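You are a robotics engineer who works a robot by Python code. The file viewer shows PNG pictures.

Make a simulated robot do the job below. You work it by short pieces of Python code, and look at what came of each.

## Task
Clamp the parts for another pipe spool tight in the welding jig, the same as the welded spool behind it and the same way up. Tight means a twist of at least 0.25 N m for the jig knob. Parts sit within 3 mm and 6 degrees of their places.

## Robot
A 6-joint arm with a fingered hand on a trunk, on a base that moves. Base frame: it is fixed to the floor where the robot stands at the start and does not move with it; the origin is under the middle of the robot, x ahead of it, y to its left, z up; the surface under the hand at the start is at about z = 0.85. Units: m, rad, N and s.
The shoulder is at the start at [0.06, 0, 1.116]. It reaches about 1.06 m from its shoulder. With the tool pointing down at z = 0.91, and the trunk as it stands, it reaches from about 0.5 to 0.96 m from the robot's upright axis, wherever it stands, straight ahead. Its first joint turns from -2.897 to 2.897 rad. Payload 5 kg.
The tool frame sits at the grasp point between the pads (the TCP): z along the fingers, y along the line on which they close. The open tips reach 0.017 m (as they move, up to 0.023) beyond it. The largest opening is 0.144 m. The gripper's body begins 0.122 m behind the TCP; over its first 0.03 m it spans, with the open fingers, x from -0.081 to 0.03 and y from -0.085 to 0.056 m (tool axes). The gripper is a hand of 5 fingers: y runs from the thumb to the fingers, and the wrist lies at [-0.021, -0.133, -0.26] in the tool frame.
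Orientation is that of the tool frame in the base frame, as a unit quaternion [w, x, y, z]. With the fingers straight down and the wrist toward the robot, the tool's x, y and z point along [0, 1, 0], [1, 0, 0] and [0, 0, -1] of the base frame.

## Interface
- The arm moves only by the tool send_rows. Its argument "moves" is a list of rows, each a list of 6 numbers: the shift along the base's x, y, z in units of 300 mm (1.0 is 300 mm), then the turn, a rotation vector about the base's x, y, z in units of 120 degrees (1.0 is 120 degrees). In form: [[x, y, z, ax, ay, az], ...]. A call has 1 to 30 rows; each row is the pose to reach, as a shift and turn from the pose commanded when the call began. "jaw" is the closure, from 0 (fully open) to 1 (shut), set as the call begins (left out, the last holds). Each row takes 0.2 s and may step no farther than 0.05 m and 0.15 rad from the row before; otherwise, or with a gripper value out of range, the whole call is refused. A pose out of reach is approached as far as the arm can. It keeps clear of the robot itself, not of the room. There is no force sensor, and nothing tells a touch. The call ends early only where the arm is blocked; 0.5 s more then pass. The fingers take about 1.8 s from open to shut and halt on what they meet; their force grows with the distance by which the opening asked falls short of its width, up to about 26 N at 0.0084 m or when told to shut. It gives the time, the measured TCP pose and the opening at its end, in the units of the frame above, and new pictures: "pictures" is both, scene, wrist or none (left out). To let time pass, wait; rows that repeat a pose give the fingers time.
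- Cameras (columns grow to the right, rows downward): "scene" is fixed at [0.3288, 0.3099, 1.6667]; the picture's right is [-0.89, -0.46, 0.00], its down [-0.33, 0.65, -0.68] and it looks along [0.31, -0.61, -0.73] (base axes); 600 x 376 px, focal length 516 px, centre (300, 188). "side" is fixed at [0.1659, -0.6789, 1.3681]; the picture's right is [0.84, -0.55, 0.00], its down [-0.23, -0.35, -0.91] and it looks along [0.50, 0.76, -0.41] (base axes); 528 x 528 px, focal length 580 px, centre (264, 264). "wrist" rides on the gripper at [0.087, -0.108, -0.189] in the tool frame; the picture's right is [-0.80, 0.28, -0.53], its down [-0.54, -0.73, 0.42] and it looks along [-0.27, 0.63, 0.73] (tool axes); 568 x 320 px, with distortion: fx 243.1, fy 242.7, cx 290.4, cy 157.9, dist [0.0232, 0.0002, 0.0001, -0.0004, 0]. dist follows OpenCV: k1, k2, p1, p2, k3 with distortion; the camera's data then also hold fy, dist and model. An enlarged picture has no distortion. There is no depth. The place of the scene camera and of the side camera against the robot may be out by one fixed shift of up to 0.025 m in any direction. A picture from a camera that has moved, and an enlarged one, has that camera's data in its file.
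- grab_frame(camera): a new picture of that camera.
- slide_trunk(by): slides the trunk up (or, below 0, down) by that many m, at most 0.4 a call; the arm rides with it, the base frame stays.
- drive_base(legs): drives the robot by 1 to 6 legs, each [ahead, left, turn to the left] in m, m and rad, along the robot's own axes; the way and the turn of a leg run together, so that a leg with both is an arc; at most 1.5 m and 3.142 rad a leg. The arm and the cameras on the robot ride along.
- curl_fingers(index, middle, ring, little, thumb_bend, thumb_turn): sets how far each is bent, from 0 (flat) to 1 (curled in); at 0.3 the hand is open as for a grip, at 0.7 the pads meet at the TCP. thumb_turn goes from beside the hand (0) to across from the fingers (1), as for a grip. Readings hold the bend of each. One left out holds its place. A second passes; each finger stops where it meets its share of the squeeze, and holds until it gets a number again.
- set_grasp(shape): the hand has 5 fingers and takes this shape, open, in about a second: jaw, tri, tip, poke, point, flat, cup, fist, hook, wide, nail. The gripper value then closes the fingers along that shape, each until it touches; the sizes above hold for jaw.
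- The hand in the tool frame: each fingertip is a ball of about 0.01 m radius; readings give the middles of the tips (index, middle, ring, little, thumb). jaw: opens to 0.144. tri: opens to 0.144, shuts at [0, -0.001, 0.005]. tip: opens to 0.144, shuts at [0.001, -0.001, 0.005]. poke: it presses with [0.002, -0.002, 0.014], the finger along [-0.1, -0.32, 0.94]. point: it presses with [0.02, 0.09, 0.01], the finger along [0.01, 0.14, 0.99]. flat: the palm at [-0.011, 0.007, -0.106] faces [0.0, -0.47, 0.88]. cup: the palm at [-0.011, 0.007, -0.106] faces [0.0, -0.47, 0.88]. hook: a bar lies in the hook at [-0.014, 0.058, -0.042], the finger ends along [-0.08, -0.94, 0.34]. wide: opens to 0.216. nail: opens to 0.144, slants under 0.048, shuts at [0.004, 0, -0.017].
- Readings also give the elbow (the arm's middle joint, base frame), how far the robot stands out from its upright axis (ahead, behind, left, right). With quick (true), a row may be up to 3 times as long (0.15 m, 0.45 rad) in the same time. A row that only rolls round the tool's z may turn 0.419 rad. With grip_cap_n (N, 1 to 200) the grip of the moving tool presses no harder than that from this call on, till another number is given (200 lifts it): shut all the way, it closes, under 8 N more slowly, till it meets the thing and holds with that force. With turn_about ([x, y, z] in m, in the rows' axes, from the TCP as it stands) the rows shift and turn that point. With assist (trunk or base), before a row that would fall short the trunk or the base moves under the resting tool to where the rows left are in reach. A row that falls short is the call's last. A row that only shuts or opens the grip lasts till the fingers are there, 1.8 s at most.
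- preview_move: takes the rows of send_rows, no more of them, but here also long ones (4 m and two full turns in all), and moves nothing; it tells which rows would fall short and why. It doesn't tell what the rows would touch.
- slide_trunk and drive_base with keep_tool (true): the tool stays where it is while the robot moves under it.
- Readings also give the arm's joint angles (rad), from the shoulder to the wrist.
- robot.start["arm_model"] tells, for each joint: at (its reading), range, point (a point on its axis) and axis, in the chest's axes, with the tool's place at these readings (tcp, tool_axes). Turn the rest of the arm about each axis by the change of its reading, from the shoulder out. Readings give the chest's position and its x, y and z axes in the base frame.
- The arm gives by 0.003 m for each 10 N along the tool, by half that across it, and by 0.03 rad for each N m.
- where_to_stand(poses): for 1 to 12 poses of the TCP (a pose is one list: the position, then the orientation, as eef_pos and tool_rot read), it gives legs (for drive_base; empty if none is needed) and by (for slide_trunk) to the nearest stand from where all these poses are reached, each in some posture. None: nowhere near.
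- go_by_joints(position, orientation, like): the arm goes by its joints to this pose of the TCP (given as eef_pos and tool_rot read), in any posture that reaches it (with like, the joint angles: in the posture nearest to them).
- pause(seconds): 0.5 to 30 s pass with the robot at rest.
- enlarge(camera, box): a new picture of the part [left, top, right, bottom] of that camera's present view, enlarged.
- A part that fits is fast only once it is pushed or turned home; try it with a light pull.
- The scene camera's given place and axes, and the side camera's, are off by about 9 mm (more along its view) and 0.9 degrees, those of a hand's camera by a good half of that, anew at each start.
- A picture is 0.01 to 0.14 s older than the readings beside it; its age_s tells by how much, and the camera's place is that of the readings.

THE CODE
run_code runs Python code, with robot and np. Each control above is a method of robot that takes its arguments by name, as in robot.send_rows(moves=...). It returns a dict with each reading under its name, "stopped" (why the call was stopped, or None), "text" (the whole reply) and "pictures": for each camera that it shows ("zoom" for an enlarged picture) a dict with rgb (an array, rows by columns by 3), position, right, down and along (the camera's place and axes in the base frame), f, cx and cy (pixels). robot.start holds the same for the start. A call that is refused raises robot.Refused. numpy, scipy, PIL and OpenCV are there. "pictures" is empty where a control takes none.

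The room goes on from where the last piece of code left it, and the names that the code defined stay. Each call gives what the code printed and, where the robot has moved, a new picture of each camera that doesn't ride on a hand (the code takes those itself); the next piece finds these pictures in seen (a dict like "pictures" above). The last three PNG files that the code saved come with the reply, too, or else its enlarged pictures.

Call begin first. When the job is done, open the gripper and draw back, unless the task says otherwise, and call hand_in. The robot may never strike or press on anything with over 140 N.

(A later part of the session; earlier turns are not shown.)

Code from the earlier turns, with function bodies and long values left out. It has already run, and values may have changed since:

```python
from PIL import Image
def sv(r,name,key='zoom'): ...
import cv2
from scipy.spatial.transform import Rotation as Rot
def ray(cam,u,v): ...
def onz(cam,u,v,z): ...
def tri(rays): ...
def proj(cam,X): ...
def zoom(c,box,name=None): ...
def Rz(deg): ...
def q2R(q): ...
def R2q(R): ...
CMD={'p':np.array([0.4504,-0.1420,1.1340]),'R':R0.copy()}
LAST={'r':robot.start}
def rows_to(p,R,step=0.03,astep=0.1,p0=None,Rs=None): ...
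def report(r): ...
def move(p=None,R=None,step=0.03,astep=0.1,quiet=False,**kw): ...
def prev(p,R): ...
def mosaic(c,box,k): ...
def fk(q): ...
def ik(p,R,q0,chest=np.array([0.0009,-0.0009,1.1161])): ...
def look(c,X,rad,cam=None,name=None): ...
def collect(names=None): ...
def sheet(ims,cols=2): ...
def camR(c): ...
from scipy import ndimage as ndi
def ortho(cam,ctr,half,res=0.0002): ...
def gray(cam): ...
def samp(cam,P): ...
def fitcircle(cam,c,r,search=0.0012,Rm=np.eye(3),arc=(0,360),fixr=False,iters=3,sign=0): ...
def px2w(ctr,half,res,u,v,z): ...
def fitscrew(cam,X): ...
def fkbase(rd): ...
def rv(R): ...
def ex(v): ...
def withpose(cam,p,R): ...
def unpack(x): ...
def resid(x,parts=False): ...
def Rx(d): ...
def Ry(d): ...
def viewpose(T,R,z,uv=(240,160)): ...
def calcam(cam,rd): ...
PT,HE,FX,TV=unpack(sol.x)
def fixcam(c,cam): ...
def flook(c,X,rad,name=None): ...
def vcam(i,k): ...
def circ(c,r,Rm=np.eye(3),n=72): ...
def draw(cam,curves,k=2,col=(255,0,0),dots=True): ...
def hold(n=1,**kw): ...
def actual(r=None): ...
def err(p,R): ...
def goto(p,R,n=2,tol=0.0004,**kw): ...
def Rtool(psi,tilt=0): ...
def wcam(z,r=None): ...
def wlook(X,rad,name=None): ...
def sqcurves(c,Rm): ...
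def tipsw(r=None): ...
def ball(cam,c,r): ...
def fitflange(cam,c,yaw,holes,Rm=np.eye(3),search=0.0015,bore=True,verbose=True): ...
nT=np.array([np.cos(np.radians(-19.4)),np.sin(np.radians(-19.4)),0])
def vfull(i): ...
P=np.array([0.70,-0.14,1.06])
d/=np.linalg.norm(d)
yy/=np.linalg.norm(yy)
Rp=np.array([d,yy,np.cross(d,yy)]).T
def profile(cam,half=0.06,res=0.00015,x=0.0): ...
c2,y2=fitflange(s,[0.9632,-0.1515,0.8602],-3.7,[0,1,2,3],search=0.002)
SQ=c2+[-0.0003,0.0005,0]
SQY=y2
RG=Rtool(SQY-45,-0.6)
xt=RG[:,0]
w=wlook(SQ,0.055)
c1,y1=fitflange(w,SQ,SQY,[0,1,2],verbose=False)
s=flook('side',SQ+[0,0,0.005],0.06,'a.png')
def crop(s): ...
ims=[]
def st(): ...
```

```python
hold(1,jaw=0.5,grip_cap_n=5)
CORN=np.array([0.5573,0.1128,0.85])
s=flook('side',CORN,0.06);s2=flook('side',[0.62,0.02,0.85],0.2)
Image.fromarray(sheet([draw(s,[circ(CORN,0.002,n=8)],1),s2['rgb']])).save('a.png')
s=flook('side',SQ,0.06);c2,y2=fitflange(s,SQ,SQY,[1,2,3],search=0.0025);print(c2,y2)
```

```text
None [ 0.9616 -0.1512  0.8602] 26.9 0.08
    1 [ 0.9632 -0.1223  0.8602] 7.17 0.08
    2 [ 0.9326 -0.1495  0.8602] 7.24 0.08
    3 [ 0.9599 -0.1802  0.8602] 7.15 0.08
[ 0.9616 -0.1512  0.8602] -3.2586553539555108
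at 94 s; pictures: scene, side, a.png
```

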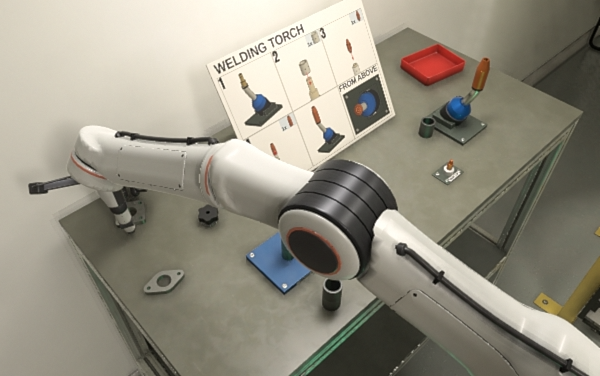

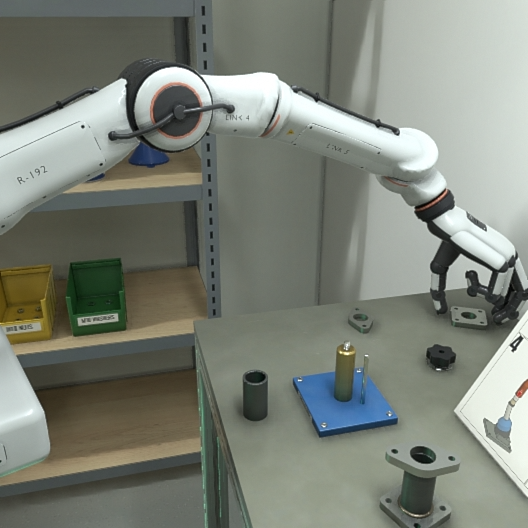

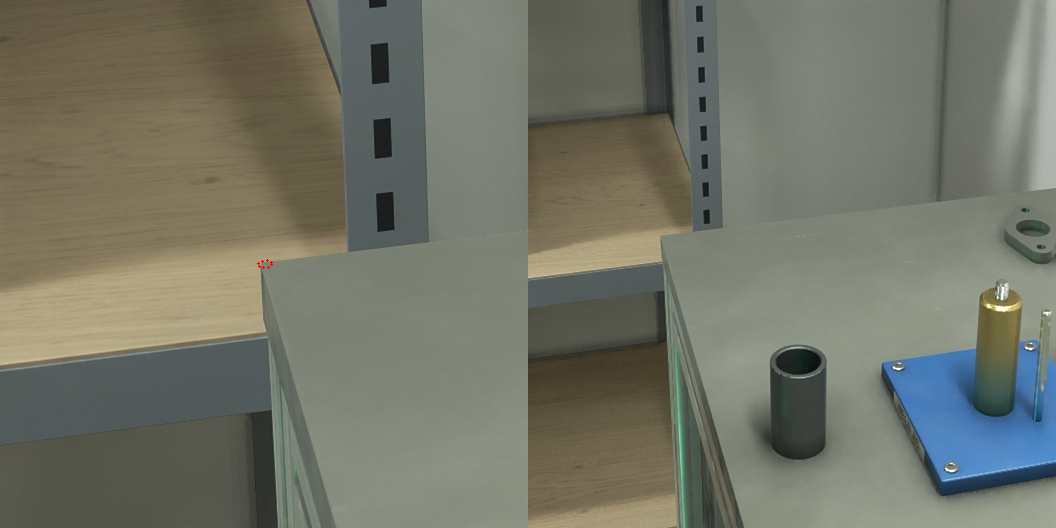

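```python
def follow(poses,quiet=False,**kw):
    for i in range(0,len(poses),30):
        ch=poses[i:i+30]
        rows=[list((np.array(p)-CMD['p'])/0.3)+list(rv(R@CMD['R'].T)/np.radians(120)) for p,R in ch]
        r=robot.send_rows(moves=rows,**kw);LAST['r']=r
        CMD['p']=np.array(ch[-1][0],float);CMD['R']=ch[-1][1].copy()
        if r['stopped']:
            print('STOPPED',r['stopped']);print(r['text']);report(r);raise RuntimeError('stopped')
    if not quiet: report(r)
    return r
def arc(p,psi0,psi1,L,step=0.006,z=None,tilt=-0.6):
    n=int(np.ceil(L/step));p=np.array(p,float);out=[]
    if z is not None: p[2]=z
    for i in range(n):
        a=np.radians(psi0+(psi1-psi0)*(i+0.5)/n);p=p-L/n*np.array([np.cos(a),np.sin(a),0])
        out.append((p.copy(),Rtool(psi0+(psi1-psi0)*(i+1)/n,tilt)))
    return out
SQ=c2+[-0.0003,0.0005,0];SQY=y2;ps=SQY-45
ZD=0.8692
A1=arc(SQ,ps,10,0.06,z=ZD,step=0.004);A2=arc(A1[-1][0],10,5,0.06);A3=arc(A2[-1][0],5,-10,0.045);A4=arc(A3[-1][0],-10,-45,0.07)
for A in(A1,A2,A3,A4): print(A[-1][0])
move([*SQ[:2],ZD],Rtool(ps,-0.6),step=0.003)
r=hold(2,jaw=0.66,grip_cap_n=4);print(r['width'])
follow(A1)
p,R=actual();w=wlook([*p[:2],0.86],0.055);s=flook('side',[*p[:2],0.86],0.06)
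Image.fromarray(sheet([draw(w,sqcurves(np.r_[p[:2],0.8602],Rz(55)),1),draw(s,sqcurves(np.r_[p[:2],0.8602],Rz(55)),1)])).save('a.png');print(LAST['r']['fingertips'])
```

```text
[ 0.907  -0.1319  0.8692]
[ 0.8475 -0.1397  0.8692]
[ 0.8027 -0.1378  0.8692]
[ 0.7415 -0.106   0.8692]
t 94.6 pos [ 0.9612 -0.1514  0.8689] err mm [-0.1 -0.7 -0.3] rot err deg [ 0.14 -0.09 -0.27] w 0.0724 stopped None
0.0534
t 100.0 pos [ 0.9078 -0.134   0.8689] err mm [ 0.8 -2.1 -0.3] rot err deg [-0.06  0.11 -0.02] w 0.0518 stopped None
[[0.0131, 0.0349, 0.006], [-0.0122, 0.0361, 0.0048], [-0.0361, -0.0074, -0.0885], [-0.0518, -0.0099, -0.0966], [0.0009, -0.0382, 0.0038]]
at 100 s; pictures: scene, side, a.png
```

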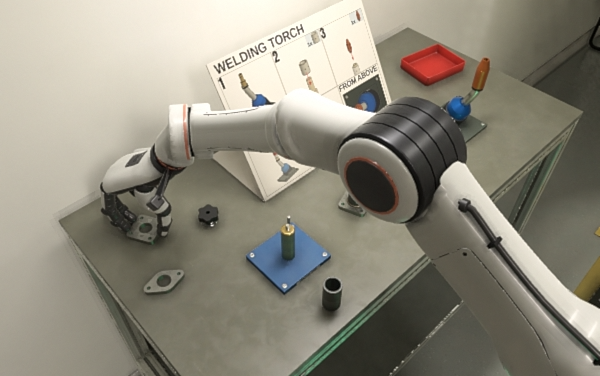

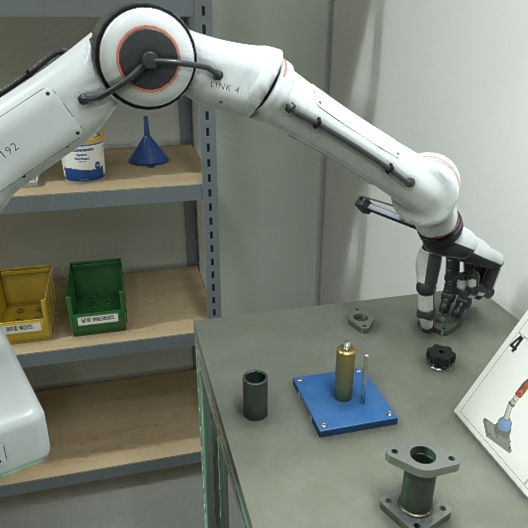

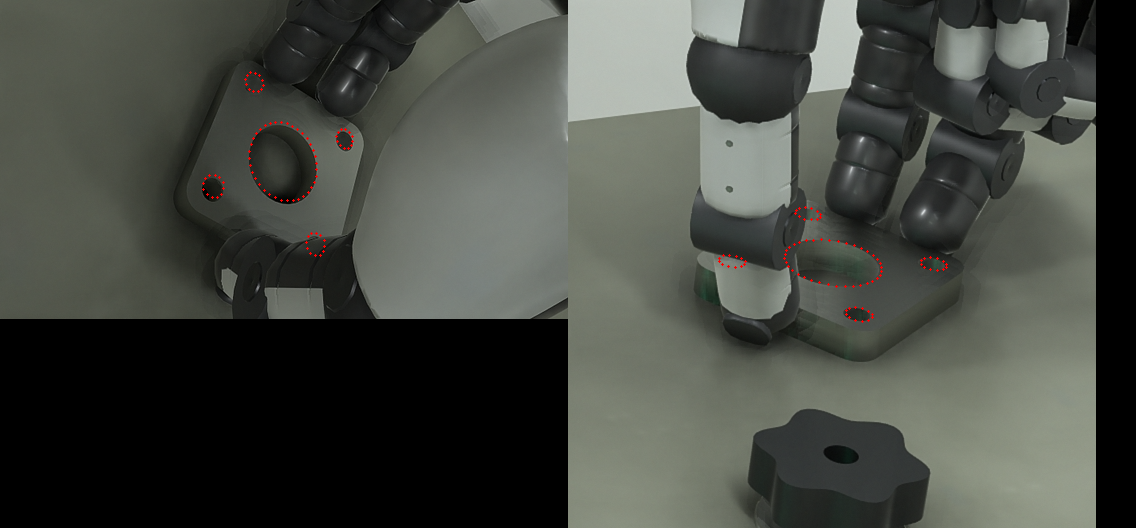

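```python
A2=arc(A1[-1][0],10,3,0.07,step=0.008);A3=arc(A2[-1][0],3,-8,0.06,step=0.008);A4=arc(A3[-1][0],-8,-55,0.07,step=0.006)
for A in(A2,A3,A4): print(A[-1][0])
follow(A2+A3+A4)
p,R=actual();w=wlook([*p[:2],0.86],0.055);s=flook('side',[*p[:2],0.86],0.06)
Image.fromarray(sheet([draw(w,sqcurves(np.r_[p[:2],0.8602],Rz(-10)),1),draw(s,sqcurves(np.r_[p[:2],0.8602],Rz(-10)),1)])).save('a.png');print(LAST['r']['fingertips'])
print(LAST['r']['text'])
```

```text
[ 0.8375 -0.1398  0.8692]
[ 0.7776 -0.1372  0.8692]
[ 0.7196 -0.1016  0.8692]
t 104.2 pos [ 0.7696 -0.1344  0.8705] err mm [ 50.  -32.8   1.3] rot err deg [ 0.    0.03 41.35] w 0.0512 stopped None
[[0.0131, 0.0349, 0.006], [-0.0122, 0.0361, 0.0048], [-0.0361, -0.0074, -0.0885], [-0.0518, -0.0099, -0.0966], [-0.0007, -0.0377, 0.0041]]
time_s: 104.2
eef_pos: [0.7696, -0.1344, 0.8705]
tool_rot: [0.004, 0.786, 0.618, 0.003]
width: 0.0512
shape: tri
bend: [0.56, 0.56, 1.0, 1.0, 0.56, 1.0]
fingertips: [[0.0131, 0.0349, 0.006], [-0.0122, 0.0361, 0.0048], [-0.0361, -0.0074, -0.0885], [-0.0518, -0.0099, -0.0966], [-0.0007, -0.0377, 0.0041]]
joint angles: [0.243, 0.517, 0.0, 1.88, -0.014, 0.101, -0.038]
elbow: [0.3318, -0.0486, 1.4069]
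out of reach, approached as far as the arm can: row 19 (row 19: the arm can't take that pose from this posture; short by 0.004 m and 0.035 rad)
joints allow a turn about the tool's z of: [0.0, 0.0]
trunk travel left (down, up): [-0.525, 0.065]
robot x, y, heading: [0.0688, 0.0025, -0.002]
stands out: [0.784, 0.319, 0.319, 0.319]
chest position: [0.0719, 0.0012, 1.1151]
chest axes: [[1.0, 0.0, -0.0012], [0.0, 1.0, -0.0001], [0.0012, 0.0001, 1.0]]
at 104 s; pictures: scene, side, a.png
```

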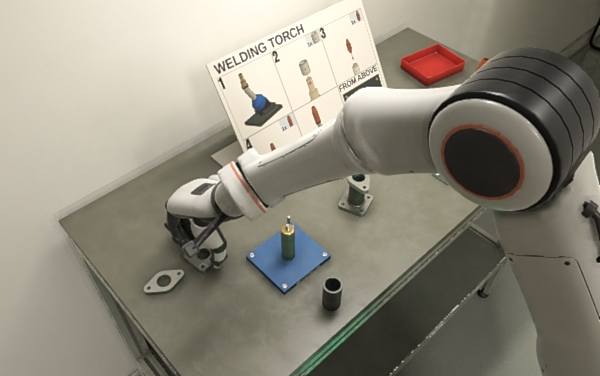

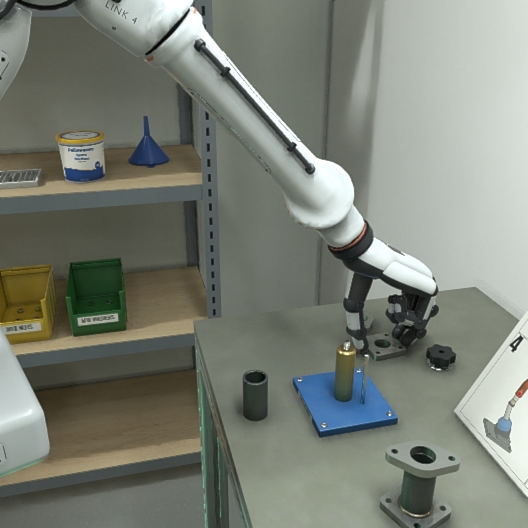

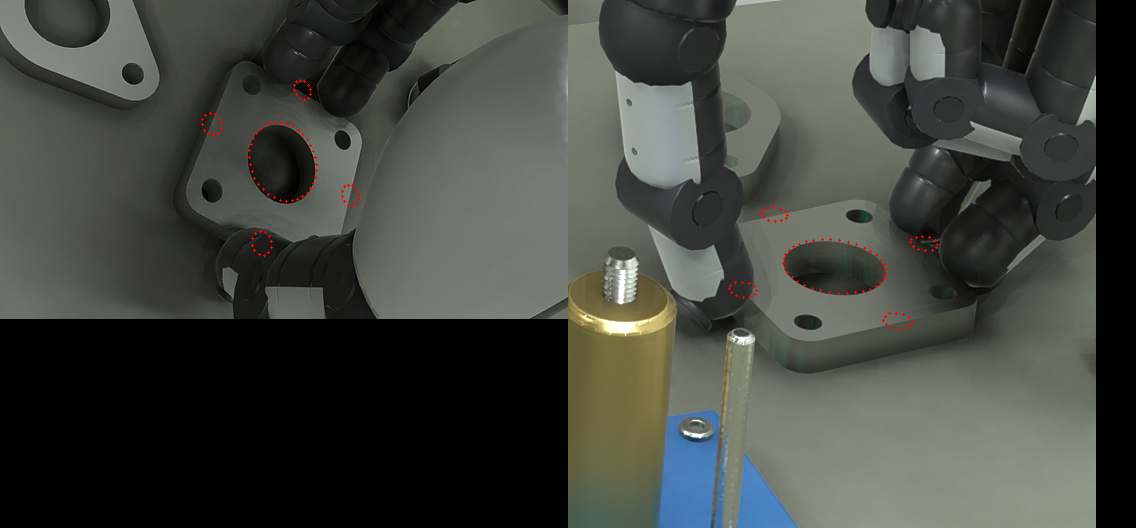

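```python
import re,json
def cmdsync():
    """recover the commanded pose from the preview's fingertips"""
    t=robot.preview_move(moves=[[0]*6])['text'];m=re.search(r'base frame\): (\[\[.*\]\])',t);W=np.array(json.loads(m.group(1)));L=np.array(LAST['r']['fingertips'])
    R,_=Rot.align_vectors(W-W.mean(0),L-L.mean(0));R=R.as_matrix();return W.mean(0)-R@L.mean(0),R,t
def psi_of(R): return np.degrees(np.arctan2(R[1,1],R[0,1]))
pc,Rc,t=cmdsync();print(pc,psi_of(Rc),actual()[0],psi_of(actual()[1]),(A2+A3+A4)[18][0],psi_of((A2+A3+A4)[18][1]),t[:200])
q0=LAST['r']['joint angles']
for bx,dz in [(0.069,0),(0.0,0),(0.0,-0.1),(0.0,-0.2),(-0.03,-0.15)]:
    ch=np.array([bx+0.003,0.001,1.115+dz]);out=[]
    for P,ps in [([0.77,-0.134,0.869],-14),([0.72,-0.10,0.869],-55),([0.565,0.097,0.869],-64),([0.565,0.097,0.869],-10),([0.565,0.097,0.93],10),([0.565,0.097,0.869],25.6),([0.624,-0.206,0.96],70.6),([0.624,-0.206,0.87],70.6),([0.624,-0.206,0.95],-19),([0.51,-0.157,0.9],30)]:
        q=np.array([0.2,0.4,0,1.8,0.3 if ps>-15 else -0.5,0.6,-0.5 if ps>-15 else 0.5]);q,e=ik(np.array(P),Rtool(ps),q,ch);out.append((round(float(q[3]),2),round(float(q[5]),2)))
    print(bx,dz,out)
```

```text
[ 0.7697 -0.1354  0.8679] -14.047871118824498 [ 0.7698 -0.1341  0.8693] -13.82857309727752 [ 0.7662 -0.1348  0.8692] -15.833333333333332 every row is in reach
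fingertips at the last pose, as now bent (base frame): [[0.807, -0.131, 0.862], [0.802, -0.156, 0.863], [0.752, -0.169, 0.956], [0.747, -0.184, 0.964], [0.733, -0.127, 0.864]]
0.069 0 [(1.87, 0.12), (1.95, 0.68), (2.22, 1.04), (2.52, -0.34), (2.5, 0.09), (2.49, 0.28), (1.61, 1.54), (1.65, 1.37), (2.22, 0.22), (2.36, 0.84)]
0.0 0 [(1.62, 0.24), (1.7, 0.75), (2.03, 1.06), (2.32, -0.3), (2.3, 0.12), (2.29, 0.27), (1.36, 1.59), (1.4, 1.43), (2.02, 0.26), (2.19, 0.8)]
0.0 -0.1 [(1.57, 0.46), (1.66, 0.9), (1.98, 1.25), (2.27, 0.42), (2.21, 0.44), (2.24, 0.4), (1.24, 1.81), (1.35, 1.61), (1.92, 0.53), (2.12, 0.98)]
0.0 -0.2 [(1.46, 0.71), (1.55, 1.09), (1.87, 1.47), (2.15, 0.67), (2.04, 0.74), (2.11, 0.65), (1.02, 2.08), (1.23, 1.83), (1.75, 0.81), (1.98, 1.2)]
-0.03 -0.15 [(1.4, 0.63), (1.49, 1.02), (1.84, 1.36), (2.13, 0.54), (2.05, 0.59), (2.09, 0.53), (1.0, 1.98), (1.17, 1.75), (1.75, 0.68), (1.98, 1.07)]
at 104 s; pictures: scene, side
```

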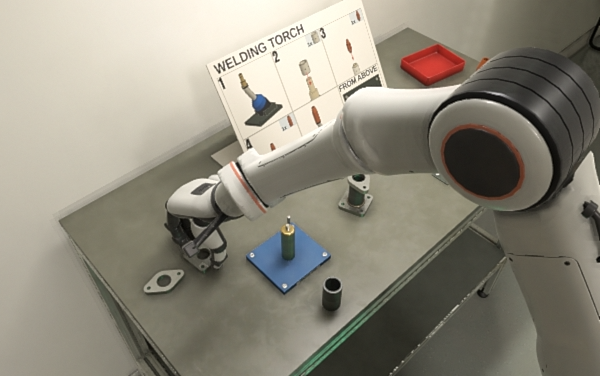

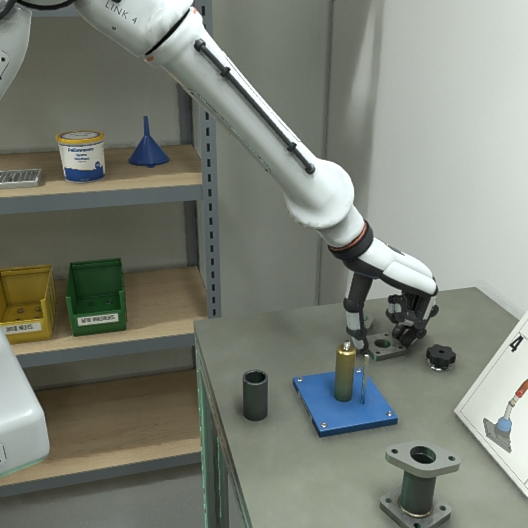

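```python
def check(r):
    if r['stopped'] or 'out of reach' in r['text']:
        print('PROBLEM',r['stopped']);print(r['text']);pc,Rc,t=cmdsync();CMD['p']=actual(r)[0];CMD['R']=actual(r)[1];raise RuntimeError('short or stopped')
def follow(poses,quiet=False,**kw):
    for i in range(0,len(poses),30):
        ch=poses[i:i+30]
        rows=[list((np.array(p)-CMD['p'])/0.3)+list(rv(R@CMD['R'].T)/np.radians(120)) for p,R in ch]
        r=robot.send_rows(moves=rows,**kw);LAST['r']=r
        CMD['p']=np.array(ch[-1][0],float);CMD['R']=ch[-1][1].copy();check(r)
    if not quiet: report(r)
    return r
def line(p,R,step=0.03,astep=0.1,p0=None,Rs=None):
    p0=CMD['p'] if p0 is None else np.array(p0);Rs=CMD['R'] if Rs is None else Rs
    d,v,n=rows_to(p,R,step,astep,p0,Rs);return [(p0+d*(i+1)/n,ex(v*(i+1)/n)@Rs) for i in range(n)]
def move(p=None,R=None,step=0.03,astep=0.1,quiet=False,**kw):
    p=CMD['p'].copy() if p is None else np.array(p,float); R=CMD['R'].copy() if R is None else R
    return follow(line(p,R,step,astep),quiet,**kw)
CMD['p']=np.array([0.7697,-0.1348,0.869]);CMD['R']=Rtool(-13.9,-0.6)
hold(1,jaw=0.5)
move(CMD['p']+[0,0,0.03],step=0.008)
move([0.80,-0.13,1.13],step=0.03)
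r=robot.drive_base(legs=[[-0.07,0,0]]);LAST['r']=r
r=robot.slide_trunk(by=-0.12);LAST['r']=r;print(r['text'])
pc,Rc,t=cmdsync();print(pc,psi_of(Rc),np.degrees(rv(Rc@CMD['R'].T)),actual()[0],np.degrees(rv(actual()[1]@CMD['R'].T)))
```

```text
t 107.2 pos [ 0.77   -0.1371  0.8974] err mm [ 0.3 -2.3 -1.6] rot err deg [-0.08  0.12  0.25] w 0.0718 stopped None
t 109.2 pos [ 0.7999 -0.1317  1.1302] err mm [-0.1 -1.7  0.2] rot err deg [-0.08  0.12  0.09] w 0.0718 stopped None
time_s: 112.5
eef_pos: [0.7317, -0.1317, 1.0098]
tool_rot: [0.004, 0.786, 0.618, 0.004]
width: 0.0718
shape: tri
bend: [0.5, 0.5, 0.95, 0.96, 0.5, 1.0]
fingertips: [[0.0117, 0.0457, 0.006], [-0.0133, 0.0461, 0.0052], [-0.0347, -0.0104, -0.0798], [-0.0504, -0.0107, -0.0885], [0.0, -0.0464, 0.0035]]
joint angles: [0.223, 0.284, 0.0, 1.511, -0.222, 0.803, -0.185]
elbow: [0.1948, -0.0304, 1.3216]
trunk travel left (down, up): [-0.405, 0.185]
robot x, y, heading: [0.0027, -0.0019, -0.001]
stands out: [0.821, 0.319, 0.319, 0.319]
chest position: [0.0014, 0.0002, 0.9952]
chest axes: [[1.0, 0.0, -0.0012], [0.0, 1.0, 0.0], [0.0012, 0.0, 1.0]]
[ 0.7313 -0.1305  1.0103] -13.093137196813027 [ 0.7612 -0.6747  0.82  ] [ 0.7312 -0.131   1.0105] [0.1474 0.0266 0.1777]
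at 113 s; pictures: scene, side
```

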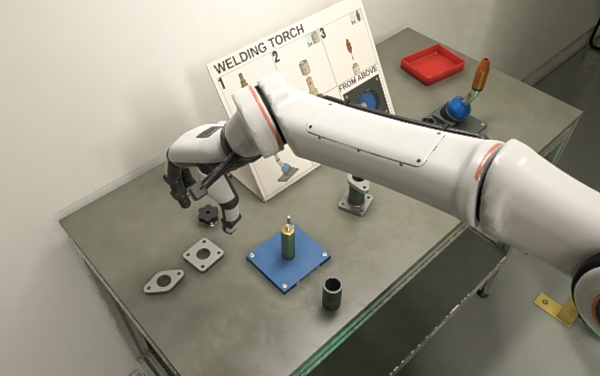

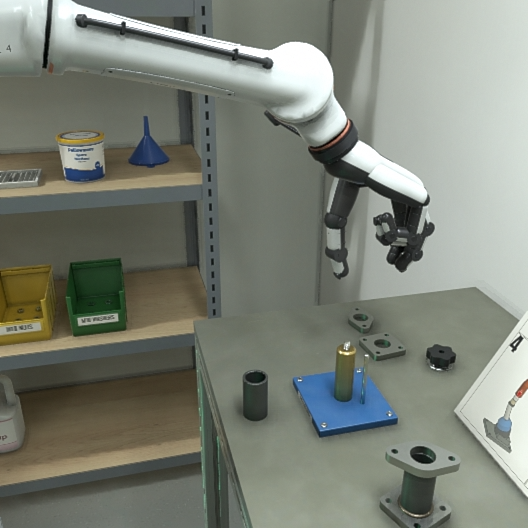

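```python
CMD['p']=np.array([0.7313,-0.1310,1.0103]);CMD['R']=Rz(0.12)@CMD['R']
s=flook('side',[0.77,-0.135,0.86],0.06);c2,y2=fitflange(s,[0.7703,-0.1345,0.8602],-14+45,[0,1,2,3],search=0.003);print(c2,y2)
s=flook('scene',[0.77,-0.135,0.86],0.06);c1,y1=fitflange(s,c2,y2,[0,1,2,3],verbose=False);print(c1,y1)
SQ=(c1+c2)/2;SQY=(y1+y2)/2
ims=[];CV=[]
for P,ps in [([0.59,0.08,0.96],-64),([0.56,0.09,0.95],25)]:
    move(P,Rtool(ps));w=wlook(CORN,0.05);CV.append(w);ims.append(ortho(w,CORN,0.05,0.0002))
Image.fromarray(sheet(ims)).save('a.png')
```

```text
None [ 0.7692 -0.1346  0.8602] 26.95 0.05
    0 [ 0.7937 -0.1191  0.8602] 7.21 0.05
    1 [ 0.7536 -0.1101  0.8602] 7.25 0.04
    2 [ 0.7446 -0.1501  0.8602] 7.24 0.04
    3 [ 0.7847 -0.1592  0.8602] 7.21 0.04
[ 0.7692 -0.1346  0.8602] 32.28768538100891
[ 0.769  -0.1344  0.8602] 32.26615012580306
t 115.0 pos [0.5914 0.0804 0.9603] err mm [1.4 0.4 0.3] rot err deg [-0.09 -0.14 -0.1 ] w 0.0718 stopped None
t 119.4 pos [0.5595 0.0898 0.95  ] err mm [-0.5 -0.2  0. ] rot err deg [ 0.22  0.13 -0.09] w 0.0718 stopped None
at 119 s; pictures: scene, side, a.png
```

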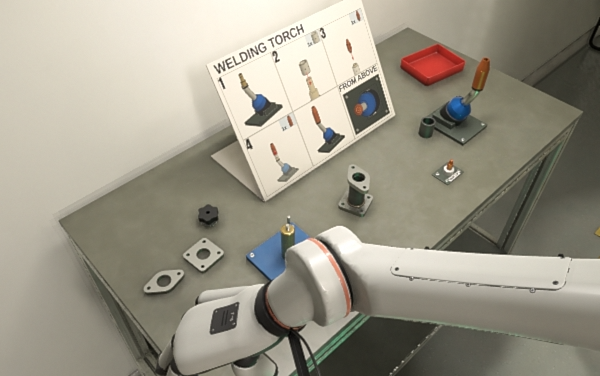

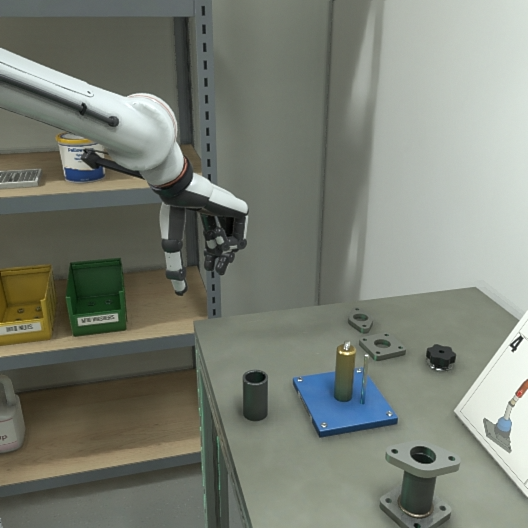

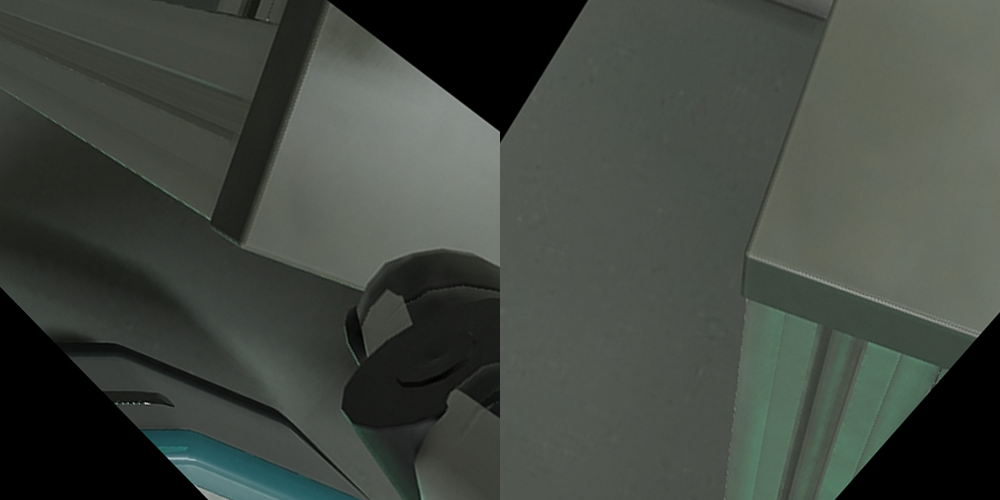

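```python
CORN=np.array([0.5572,0.1140,0.85]);U=np.array([np.cos(np.radians(115.6)),np.sin(np.radians(115.6)),0])
ps=SQY-45
move([*SQ[:2],0.96],Rtool(ps,-0.6));move([*SQ[:2],0.885],step=0.015)
w=wlook(SQ,0.055);c1,y1=fitflange(w,SQ,SQY,[0,1,3],verbose=False);print(c1,y1);assert np.linalg.norm(c1-SQ)<0.002
move([*SQ[:2],ZD],step=0.004);print(actual()[0])
r=hold(2,jaw=0.66,grip_cap_n=4);print(r['width'])
B1=arc(CMD['p'],ps,-12,0.012,step=0.006);B2=arc(B1[-1][0],-12,-55,0.06,step=0.006)
T1=CORN-0.06*U;T1[2]=ZD
d=T1-B2[-1][0];print(B2[-1][0],np.degrees(np.arctan2(-d[1],-d[0])))
B3=line(T1,Rtool(-60,-0.6),step=0.01,p0=B2[-1][0],Rs=B2[-1][1])
T2=CORN-0.04*U;T2[2]=ZD
B4=line(T2,Rtool(-64.4,-0.6),step=0.005,p0=B3[-1][0],Rs=B3[-1][1])
follow(B1+B2);follow(B3+B4)
p,R=actual();w=wlook([*p[:2],0.86],0.055);s=flook('side',[*p[:2],0.86],0.06)
Image.fromarray(sheet([draw(w,sqcurves(np.r_[p[:2],0.8602],Rz(-19.4)),1),draw(s,sqcurves(np.r_[p[:2],0.8602],Rz(-19.4)),1)])).save('a.png');print(LAST['r']['fingertips'])
```

```text
t 122.7 pos [ 0.7688 -0.1368  0.9596] err mm [-0.3 -2.3 -0.4] rot err deg [-0.01  0.03  0.13] w 0.0718 stopped None
t 124.3 pos [ 0.7698 -0.1342  0.8838] err mm [ 0.7  0.3 -1.2] rot err deg [-0.01  0.03  0.13] w 0.0718 stopped None
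[ 0.7693 -0.1346  0.8602] 32.32078800238695
t 125.8 pos [ 0.769  -0.1343  0.8679] err mm [-0.1  0.2 -1.3] rot err deg [-0.01  0.03  0.13] w 0.0718 stopped None
[ 0.7696 -0.1346  0.8683]
0.0512
[ 0.7085 -0.0996  0.8692] -51.83898324709703
t 130.4 pos [ 0.7096 -0.1012  0.8741] err mm [ 1.1 -1.6  4.9] rot err deg [-0.46 -0.44  0.17] w 0.049 stopped None
t 136.0 pos [0.5747 0.0787 0.8737] err mm [0.2 0.8 4.5] rot err deg [-0.42 -0.66  0.17] w 0.0505 stopped None
[[0.0125, 0.0341, 0.0045], [-0.012, 0.0359, 0.0058], [-0.0361, -0.0098, -0.0783], [-0.0508, -0.0111, -0.0878], [-0.0007, -0.036, 0.0044]]
at 136 s; pictures: scene, side, a.png
```

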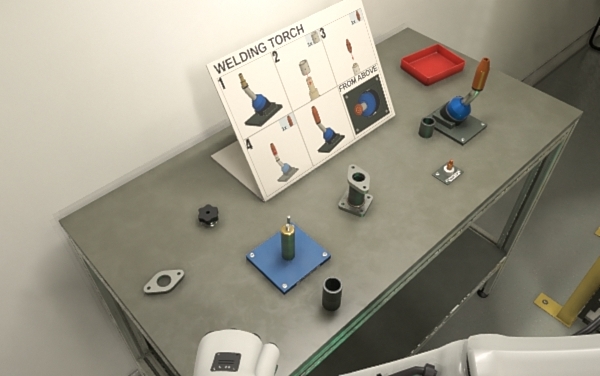

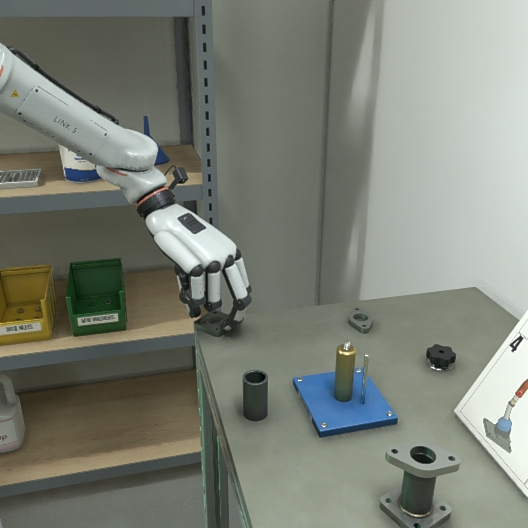

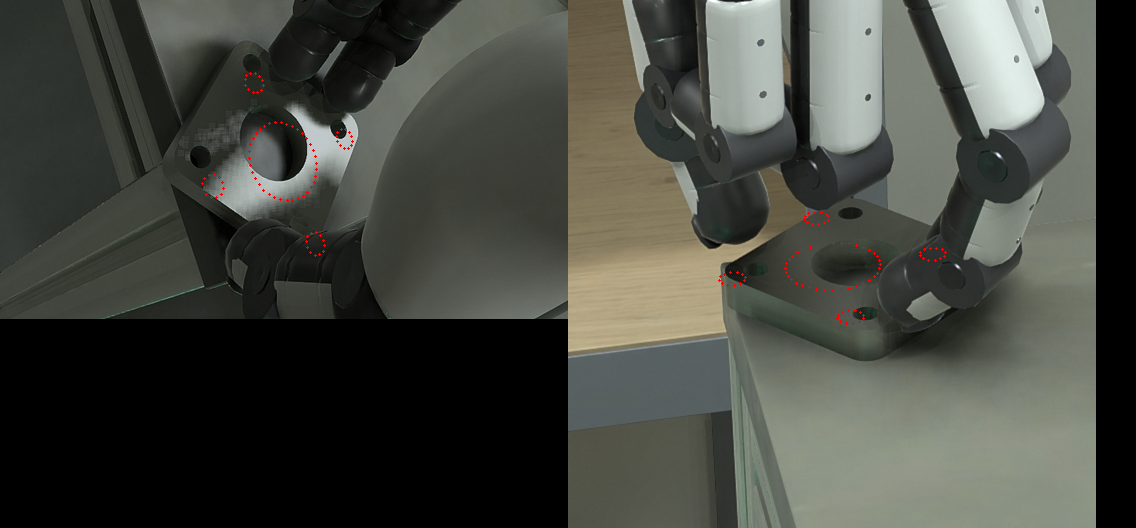

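```python
move(CMD['p']+[0,0,0.012],step=0.004);hold(1,jaw=0.5);move(CMD['p']+[0,0,0.02],step=0.01)
g=CORN-0.047*U;g[2]=0.8602
w=wlook(g,0.055);o=ortho(w,g,0.05,0.0002)
Image.fromarray(sheet([w['rgb'],o])).save('a.png')
c1,y1=fitflange(w,g,-19.4,[0,1,3],search=0.003);print(c1,y1,(CORN-c1)@U,np.cross(U,c1-CORN)[2])
```

```text
t 137.7 pos [0.5753 0.0772 0.8816] err mm [ 0.8 -0.7  0.4] rot err deg [-0.02  0.13  0.05] w 0.0502 stopped None
t 139.4 pos [0.5743 0.0781 0.9006] err mm [-0.2  0.2 -0.6] rot err deg [-0.02  0.13  0.05] w 0.0701 stopped None
    None [0.5783 0.0667 0.8602] 27.05 0.7
    0 [0.6039 0.063  0.8602] 10.66 0.43
    1 [0.5907 0.0996 0.8602] 8.54 0.47
    3 [0.5694 0.0434 0.8602] 6.17 0.39
[0.5788 0.0706 0.8602] -19.62371013198213 0.04843594364780255 -0.000704282313440361
at 139 s; pictures: scene, side, a.png
```

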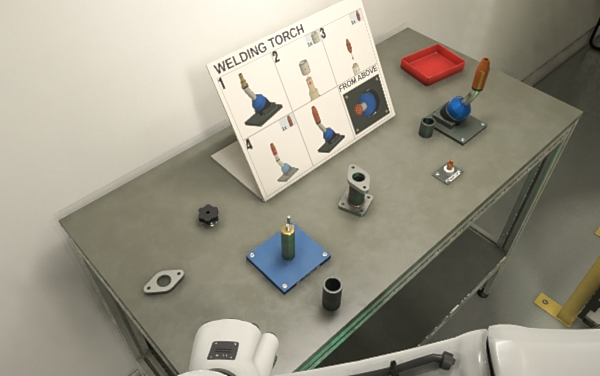

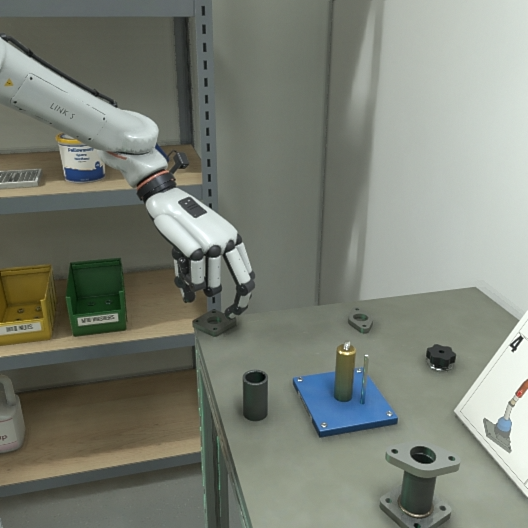

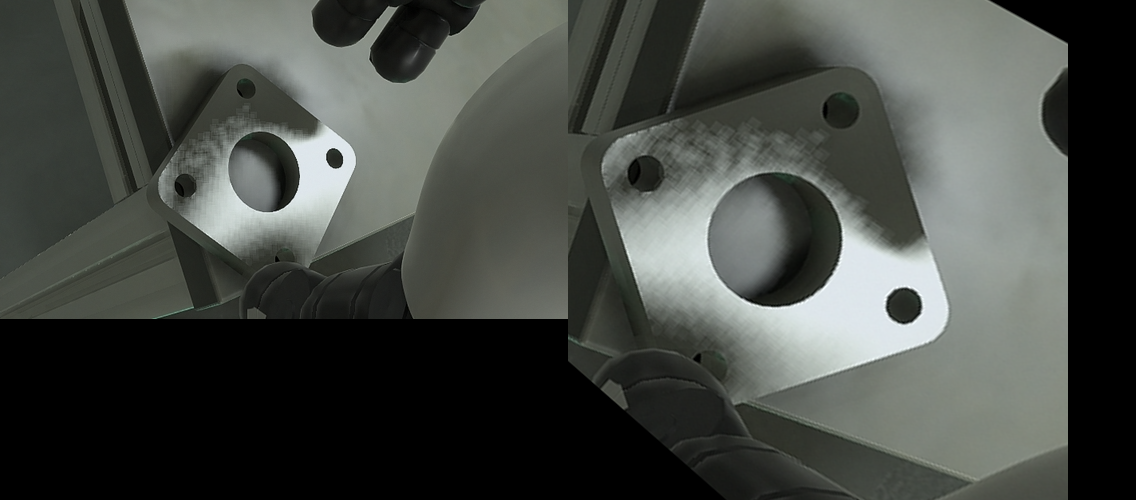

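```python
def findflange(cam,c,yaw,holes,dxy=0.012,dyaw=14,verbose=False,use=None):
    res=0.00025;half=0.055;o=ortho(cam,c,half,res).astype(float).mean(2);o=np.log(ndi.gaussian_filter(o,1.5)+8)
    gx=-ndi.sobel(o,0);gy=-ndi.sobel(o,1);n=len(o);k=int(dxy/res);best=(-1e9,)
    m=np.hypot(gx,gy);t=np.percentile(m,85);gx=gx/(m+t);gy=gy/(m+t)
    for a in np.arange(yaw-dyaw,yaw+dyaw+.1,1.0):
        S=np.zeros((2*k+1,2*k+1))
        for h,r,N in [(None,0.0135,32)]+[(h,0.00365,16) for h in holes]:
            l=np.zeros(2) if h is None else (Rz(a+90*h)@[0.029,0,0])[:2]
            for th in np.arange(N)*2*np.pi/N:
                q=l+r*np.array([np.cos(th),np.sin(th)]);i=int(round(n/2-.5-q[0]/res));j=int(round(n/2-.5-q[1]/res))
                S+=np.cos(th)*gx[i-k:i+k+1,j-k:j+k+1]+np.sin(th)*gy[i-k:i+k+1,j-k:j+k+1]
        i,j=np.unravel_index(S.argmax(),S.shape)
        if S.max()>best[0]: best=(S.max(),np.array(c)+[-(i-k)*res,-(j-k)*res,0],a)
    return fitflange(cam,best[1],best[2],holes if use is None else use,search=0.0008,verbose=verbose)
V=np.array([U[1],-U[0],0])
def dl(c): return round(float((CORN-c)@U*1000),1),round(float((c-CORN)@V*1000),1)
c1,y1=findflange(w,g,-19.4,[0,1,3],verbose=True);print(c1,y1,dl(c1))
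s=flook('side',g,0.06);c2,y2=findflange(s,g,-19.4,[1,2,3],verbose=True);print(c2,y2,dl(c2))
SQ=c1;SQY=y1
move([*SQ[:2],0.885],Rtool(SQY-45,-0.6),step=0.01);move([*SQ[:2],0.8685],step=0.004)
r=hold(2,jaw=0.615,grip_cap_n=3);print(r['width'],r['fingertips'])
Ta=CORN-0.027*U+0.0012*V;Ta[2]=0.8685
follow(line(Ta,Rtool(-55,-0.6),step=0.002,astep=0.04));print(LAST['r']['fingertips'])
g=np.r_[Ta[:2],0.8602]
w=wlook(g,0.055);c1,y1=findflange(w,g,-10,[0,1,3],verbose=True);print(c1,y1,dl(c1))
Image.fromarray(draw(w,sqcurves(c1,Rz(y1))+[np.linspace(CORN,CORN+0.08*nT,40),np.linspace(CORN,CORN+0.08*np.array([nT[1],-nT[0],0]),40)])).save('a.png')
```

```text
None [0.5796 0.0803 0.8602] 26.96 0.05
    0 [0.6053 0.0671 0.8602] 7.3 0.08
    1 [0.5927 0.106  0.8602] 7.35 0.07
    3 [0.5663 0.0544 0.8602] 7.22 0.07
[0.5795 0.0802 0.8602] -27.0836774908006 (40.1, 5.6)
    None [0.5797 0.0798 0.8602] 26.86 0.18
    1 [0.5931 0.1057 0.8602] 7.14 0.1
    2 [0.554  0.0931 0.8602] 7.13 0.07
    3 [0.5666 0.054  0.8602] 7.23 0.1
[0.5798 0.0798 0.8602] -27.184256264917156 (40.6, 5.6)
t 140.3 pos [0.58   0.0813 0.8847] err mm [ 0.5  1.1 -0.3] rot err deg [-0.09 -0.04 -0.2 ] w 0.0701 stopped None
t 141.5 pos [0.5801 0.081  0.8685] err mm [0.6 0.8 0. ] rot err deg [-0.09 -0.04  0.03] w 0.0701 stopped None
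0.0565 [[0.0122, 0.038, 0.0054], [-0.0132, 0.0374, 0.006], [-0.0353, -0.0097, -0.08], [-0.052, -0.0107, -0.089], [0.0007, -0.0392, 0.004]]
t 145.3 pos [0.5694 0.0904 0.8689] err mm [-0.5  0.2  0.4] rot err deg [-0.13  0.03 -0.09] w 0.0549 stopped None
[[0.0122, 0.038, 0.0054], [-0.0132, 0.0374, 0.006], [-0.0345, -0.0099, -0.0781], [-0.0519, -0.0116, -0.0874], [-0.001, -0.0388, 0.0043]]
    None [0.5712 0.0923 0.8602] 26.98 0.05
    0 [0.5996 0.0862 0.8602] 7.31 0.12
    1 [0.5773 0.1206 0.8602] 7.2 0.08
    3 [0.5651 0.0639 0.8602] 7.26 0.09
[0.5712 0.0923 0.8602] -12.13074353373944 (25.7, 3.3)
at 145 s; pictures: scene, side, a.png
```

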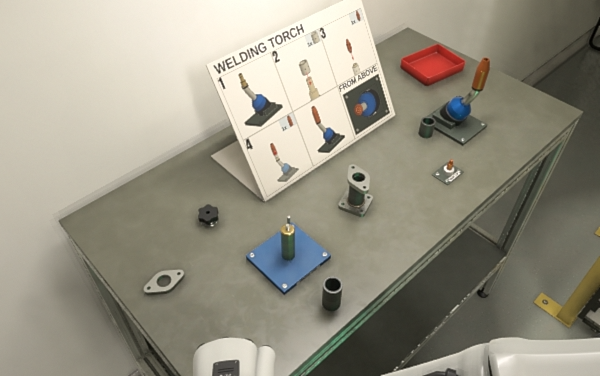

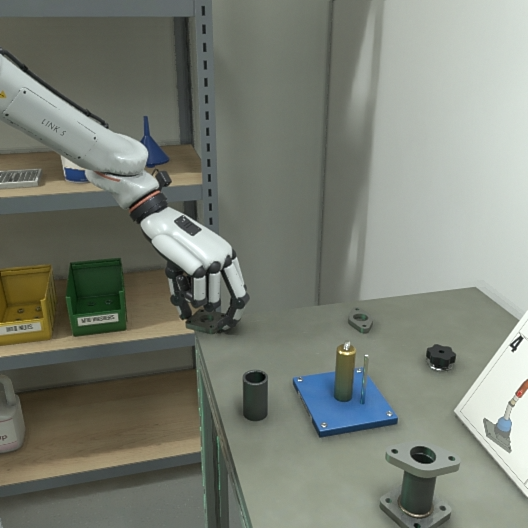

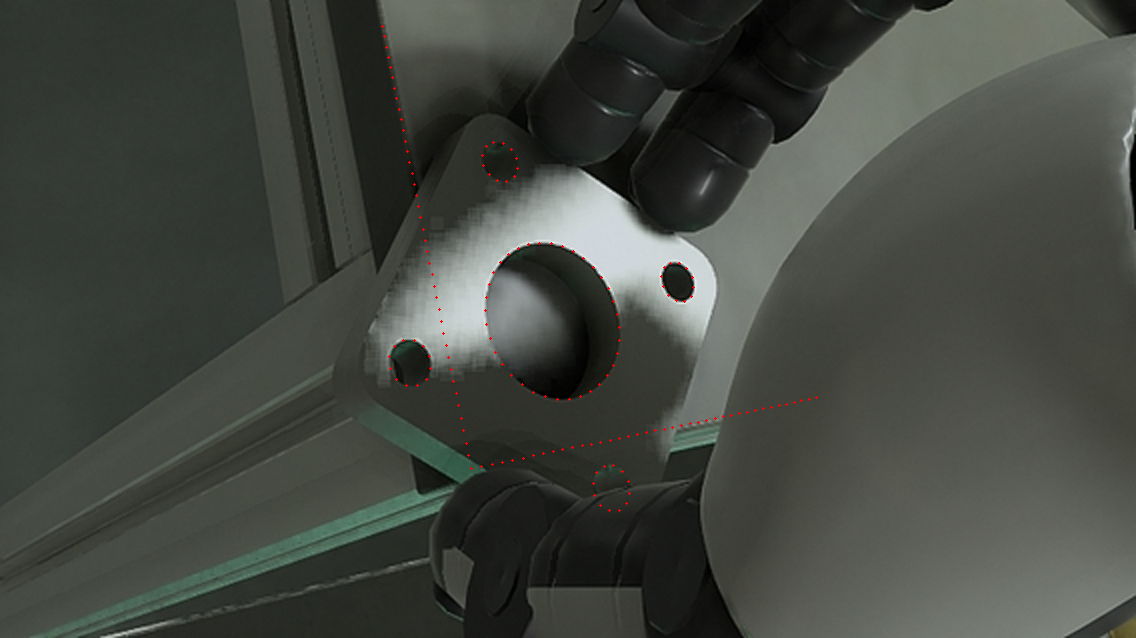

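```python
Tb=CMD['p']+0.0067*U
follow(line(Tb,Rtool(-63,-0.6),step=0.001,astep=0.03))
hold(1,jaw=0.5);move(CMD['p']+[0,0,0.03],step=0.006)
g=np.r_[Tb[:2],0.8602]
w=wlook(g,0.055);c1,y1=findflange(w,g,-19,[0,1,3]);print(c1,y1,dl(c1))
move(CMD['p']+[0,0,0.015],quiet=True)
move([*c1[:2],0.91],Rtool(y1+45,-0.6),astep=0.12)
w=wlook(g,0.055);c2,y2=findflange(w,g,-19,[0,1,2],verbose=True);print(c2,y2,dl(c2))
s=flook('side',g,0.06);c3,y3=findflange(s,g,-19.4,[0,1,2,3]);print(c3,y3,dl(c3))
edges=[np.linspace(CORN,CORN+0.08*nT,40),np.linspace(CORN,CORN+0.08*np.array([nT[1],-nT[0],0]),40)]
Image.fromarray(sheet([draw(w,sqcurves(c2,Rz(y2))+edges,1),draw(s,sqcurves(c3,Rz(y3))+edges,1)])).save('a.png')
```

```text
t 147.2 pos [0.5672 0.0968 0.8689] err mm [0.1 0.6 0.4] rot err deg [-0.02  0.14  0.29] w 0.0559 stopped None
t 149.5 pos [0.5669 0.0959 0.8996] err mm [-0.2 -0.3  1.1] rot err deg [0.09 0.17 0.29] w 0.0716 stopped None
[0.5686 0.0972 0.8602] -15.463826576869145 (20.1, 3.0)
t 153.4 pos [0.5691 0.0967 0.9094] err mm [ 0.5 -0.5 -0.6] rot err deg [0.04 0.19 0.46] w 0.0716 stopped None
    None [0.5684 0.0971 0.8602] 27.01 0.08
    0 [0.5963 0.0894 0.8602] 7.26 0.07
    1 [0.576  0.1251 0.8602] 7.3 0.1
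    2 [0.5404 0.1048 0.8602] 7.26 0.08
[0.5683 0.0971 0.8602] -15.40061907282818 (20.0, 2.8)
[0.5681 0.0975 0.8602] -15.379085142667948 (19.6, 2.7)
at 153 s; pictures: scene, side, a.png
```

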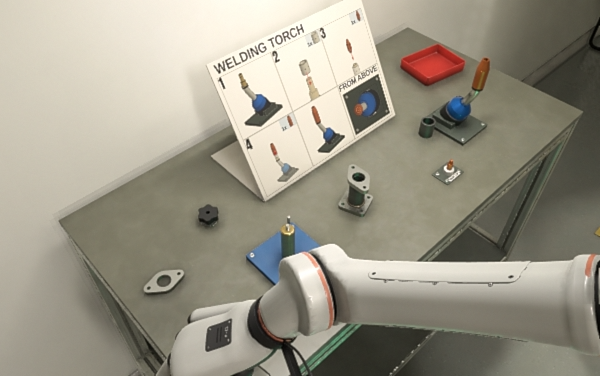

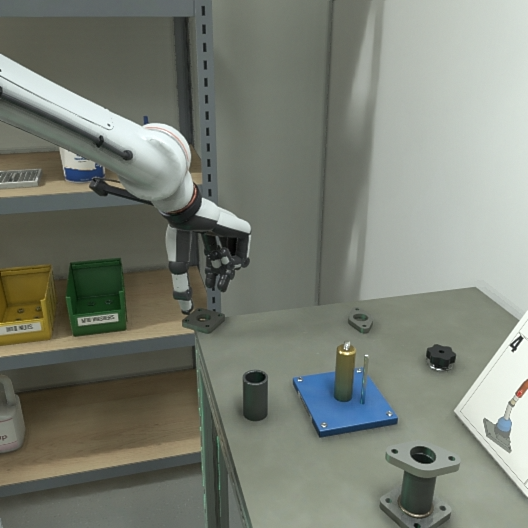

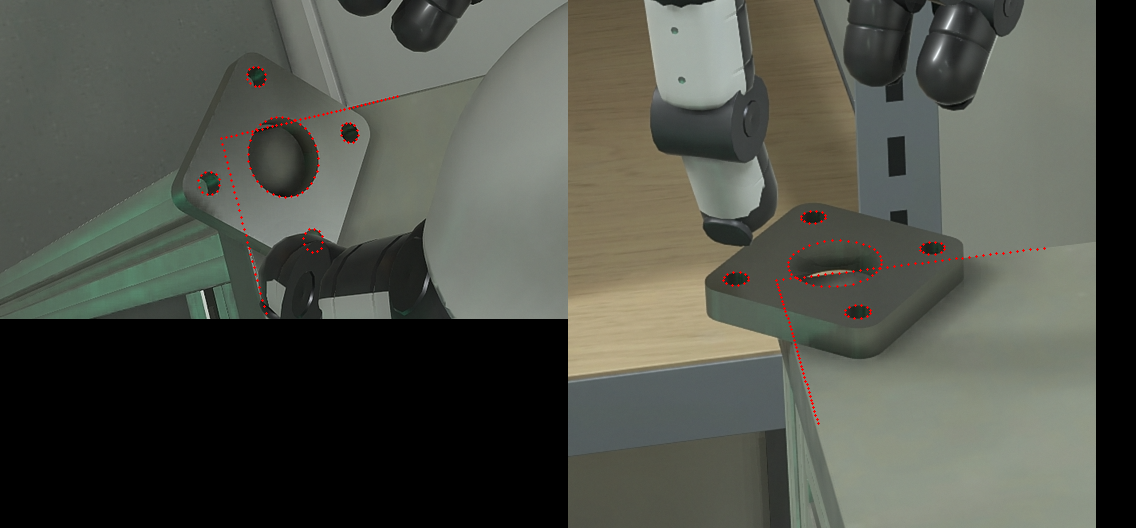

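```python
SQ=(c2+c3)/2;SQY=y2;RG=Rtool(SQY+45-0.3,-1.0);xt=RG[:,0]
P=SQ+0.002*xt
move([*P[:2],0.875],RG,step=0.008)
move([*P[:2],0.8612],RG,step=0.003);print(tipsw()[[0,1,4]])
s0=flook('side',SQ,0.06)
r=hold(2,jaw=0.8,grip_cap_n=15);report(r);print(r['bend'],r['fingertips'])
s1=flook('side',SQ,0.06)
move(CMD['p']+[0,0,0.003],step=0.001);print(LAST['r']['fingertips'])
s2=flook('side',SQ,0.06);w=wlook(SQ,0.055)
Image.fromarray(sheet([s0['rgb'],s1['rgb'],s2['rgb'],w['rgb']])).save('a.png')
```

```text
t 154.9 pos [0.5687 0.099  0.8738] err mm [ 1.5 -0.1 -1.2] rot err deg [0.1  0.52 0.03] w 0.0716 stopped None
t 156.3 pos [0.5673 0.0985 0.8623] err mm [ 0.1 -0.6  1.1] rot err deg [0.05 0.43 0.03] w 0.0716 stopped None
[[0.6006 0.1312 0.8569]
 [0.6142 0.11   0.8559]
 [0.5266 0.0753 0.8577]]
t 157.8 pos [0.5672 0.0989 0.8614] err mm [-0.  -0.2  0.2] rot err deg [ 0.09  0.27 -0.07] w 0.0509 stopped None
[0.55, 0.56, 1.0, 1.0, 0.55, 1.0] [[0.0116, 0.0356, 0.0065], [-0.0127, 0.0355, 0.0068], [-0.0353, -0.009, -0.089], [-0.0512, -0.0095, -0.0972], [0.0, -0.0381, 0.0044]]
t 158.6 pos [0.5672 0.0994 0.8632] err mm [-0.   0.3 -1. ] rot err deg [0.05 0.43 0.03] w 0.0509 stopped None
[[0.0116, 0.0356, 0.0065], [-0.0128, 0.0359, 0.0049], [-0.0358, -0.007, -0.0923], [-0.052, -0.0074, -0.0997], [0.0, -0.0381, 0.0044]]
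at 159 s; pictures: scene, side, a.png
```

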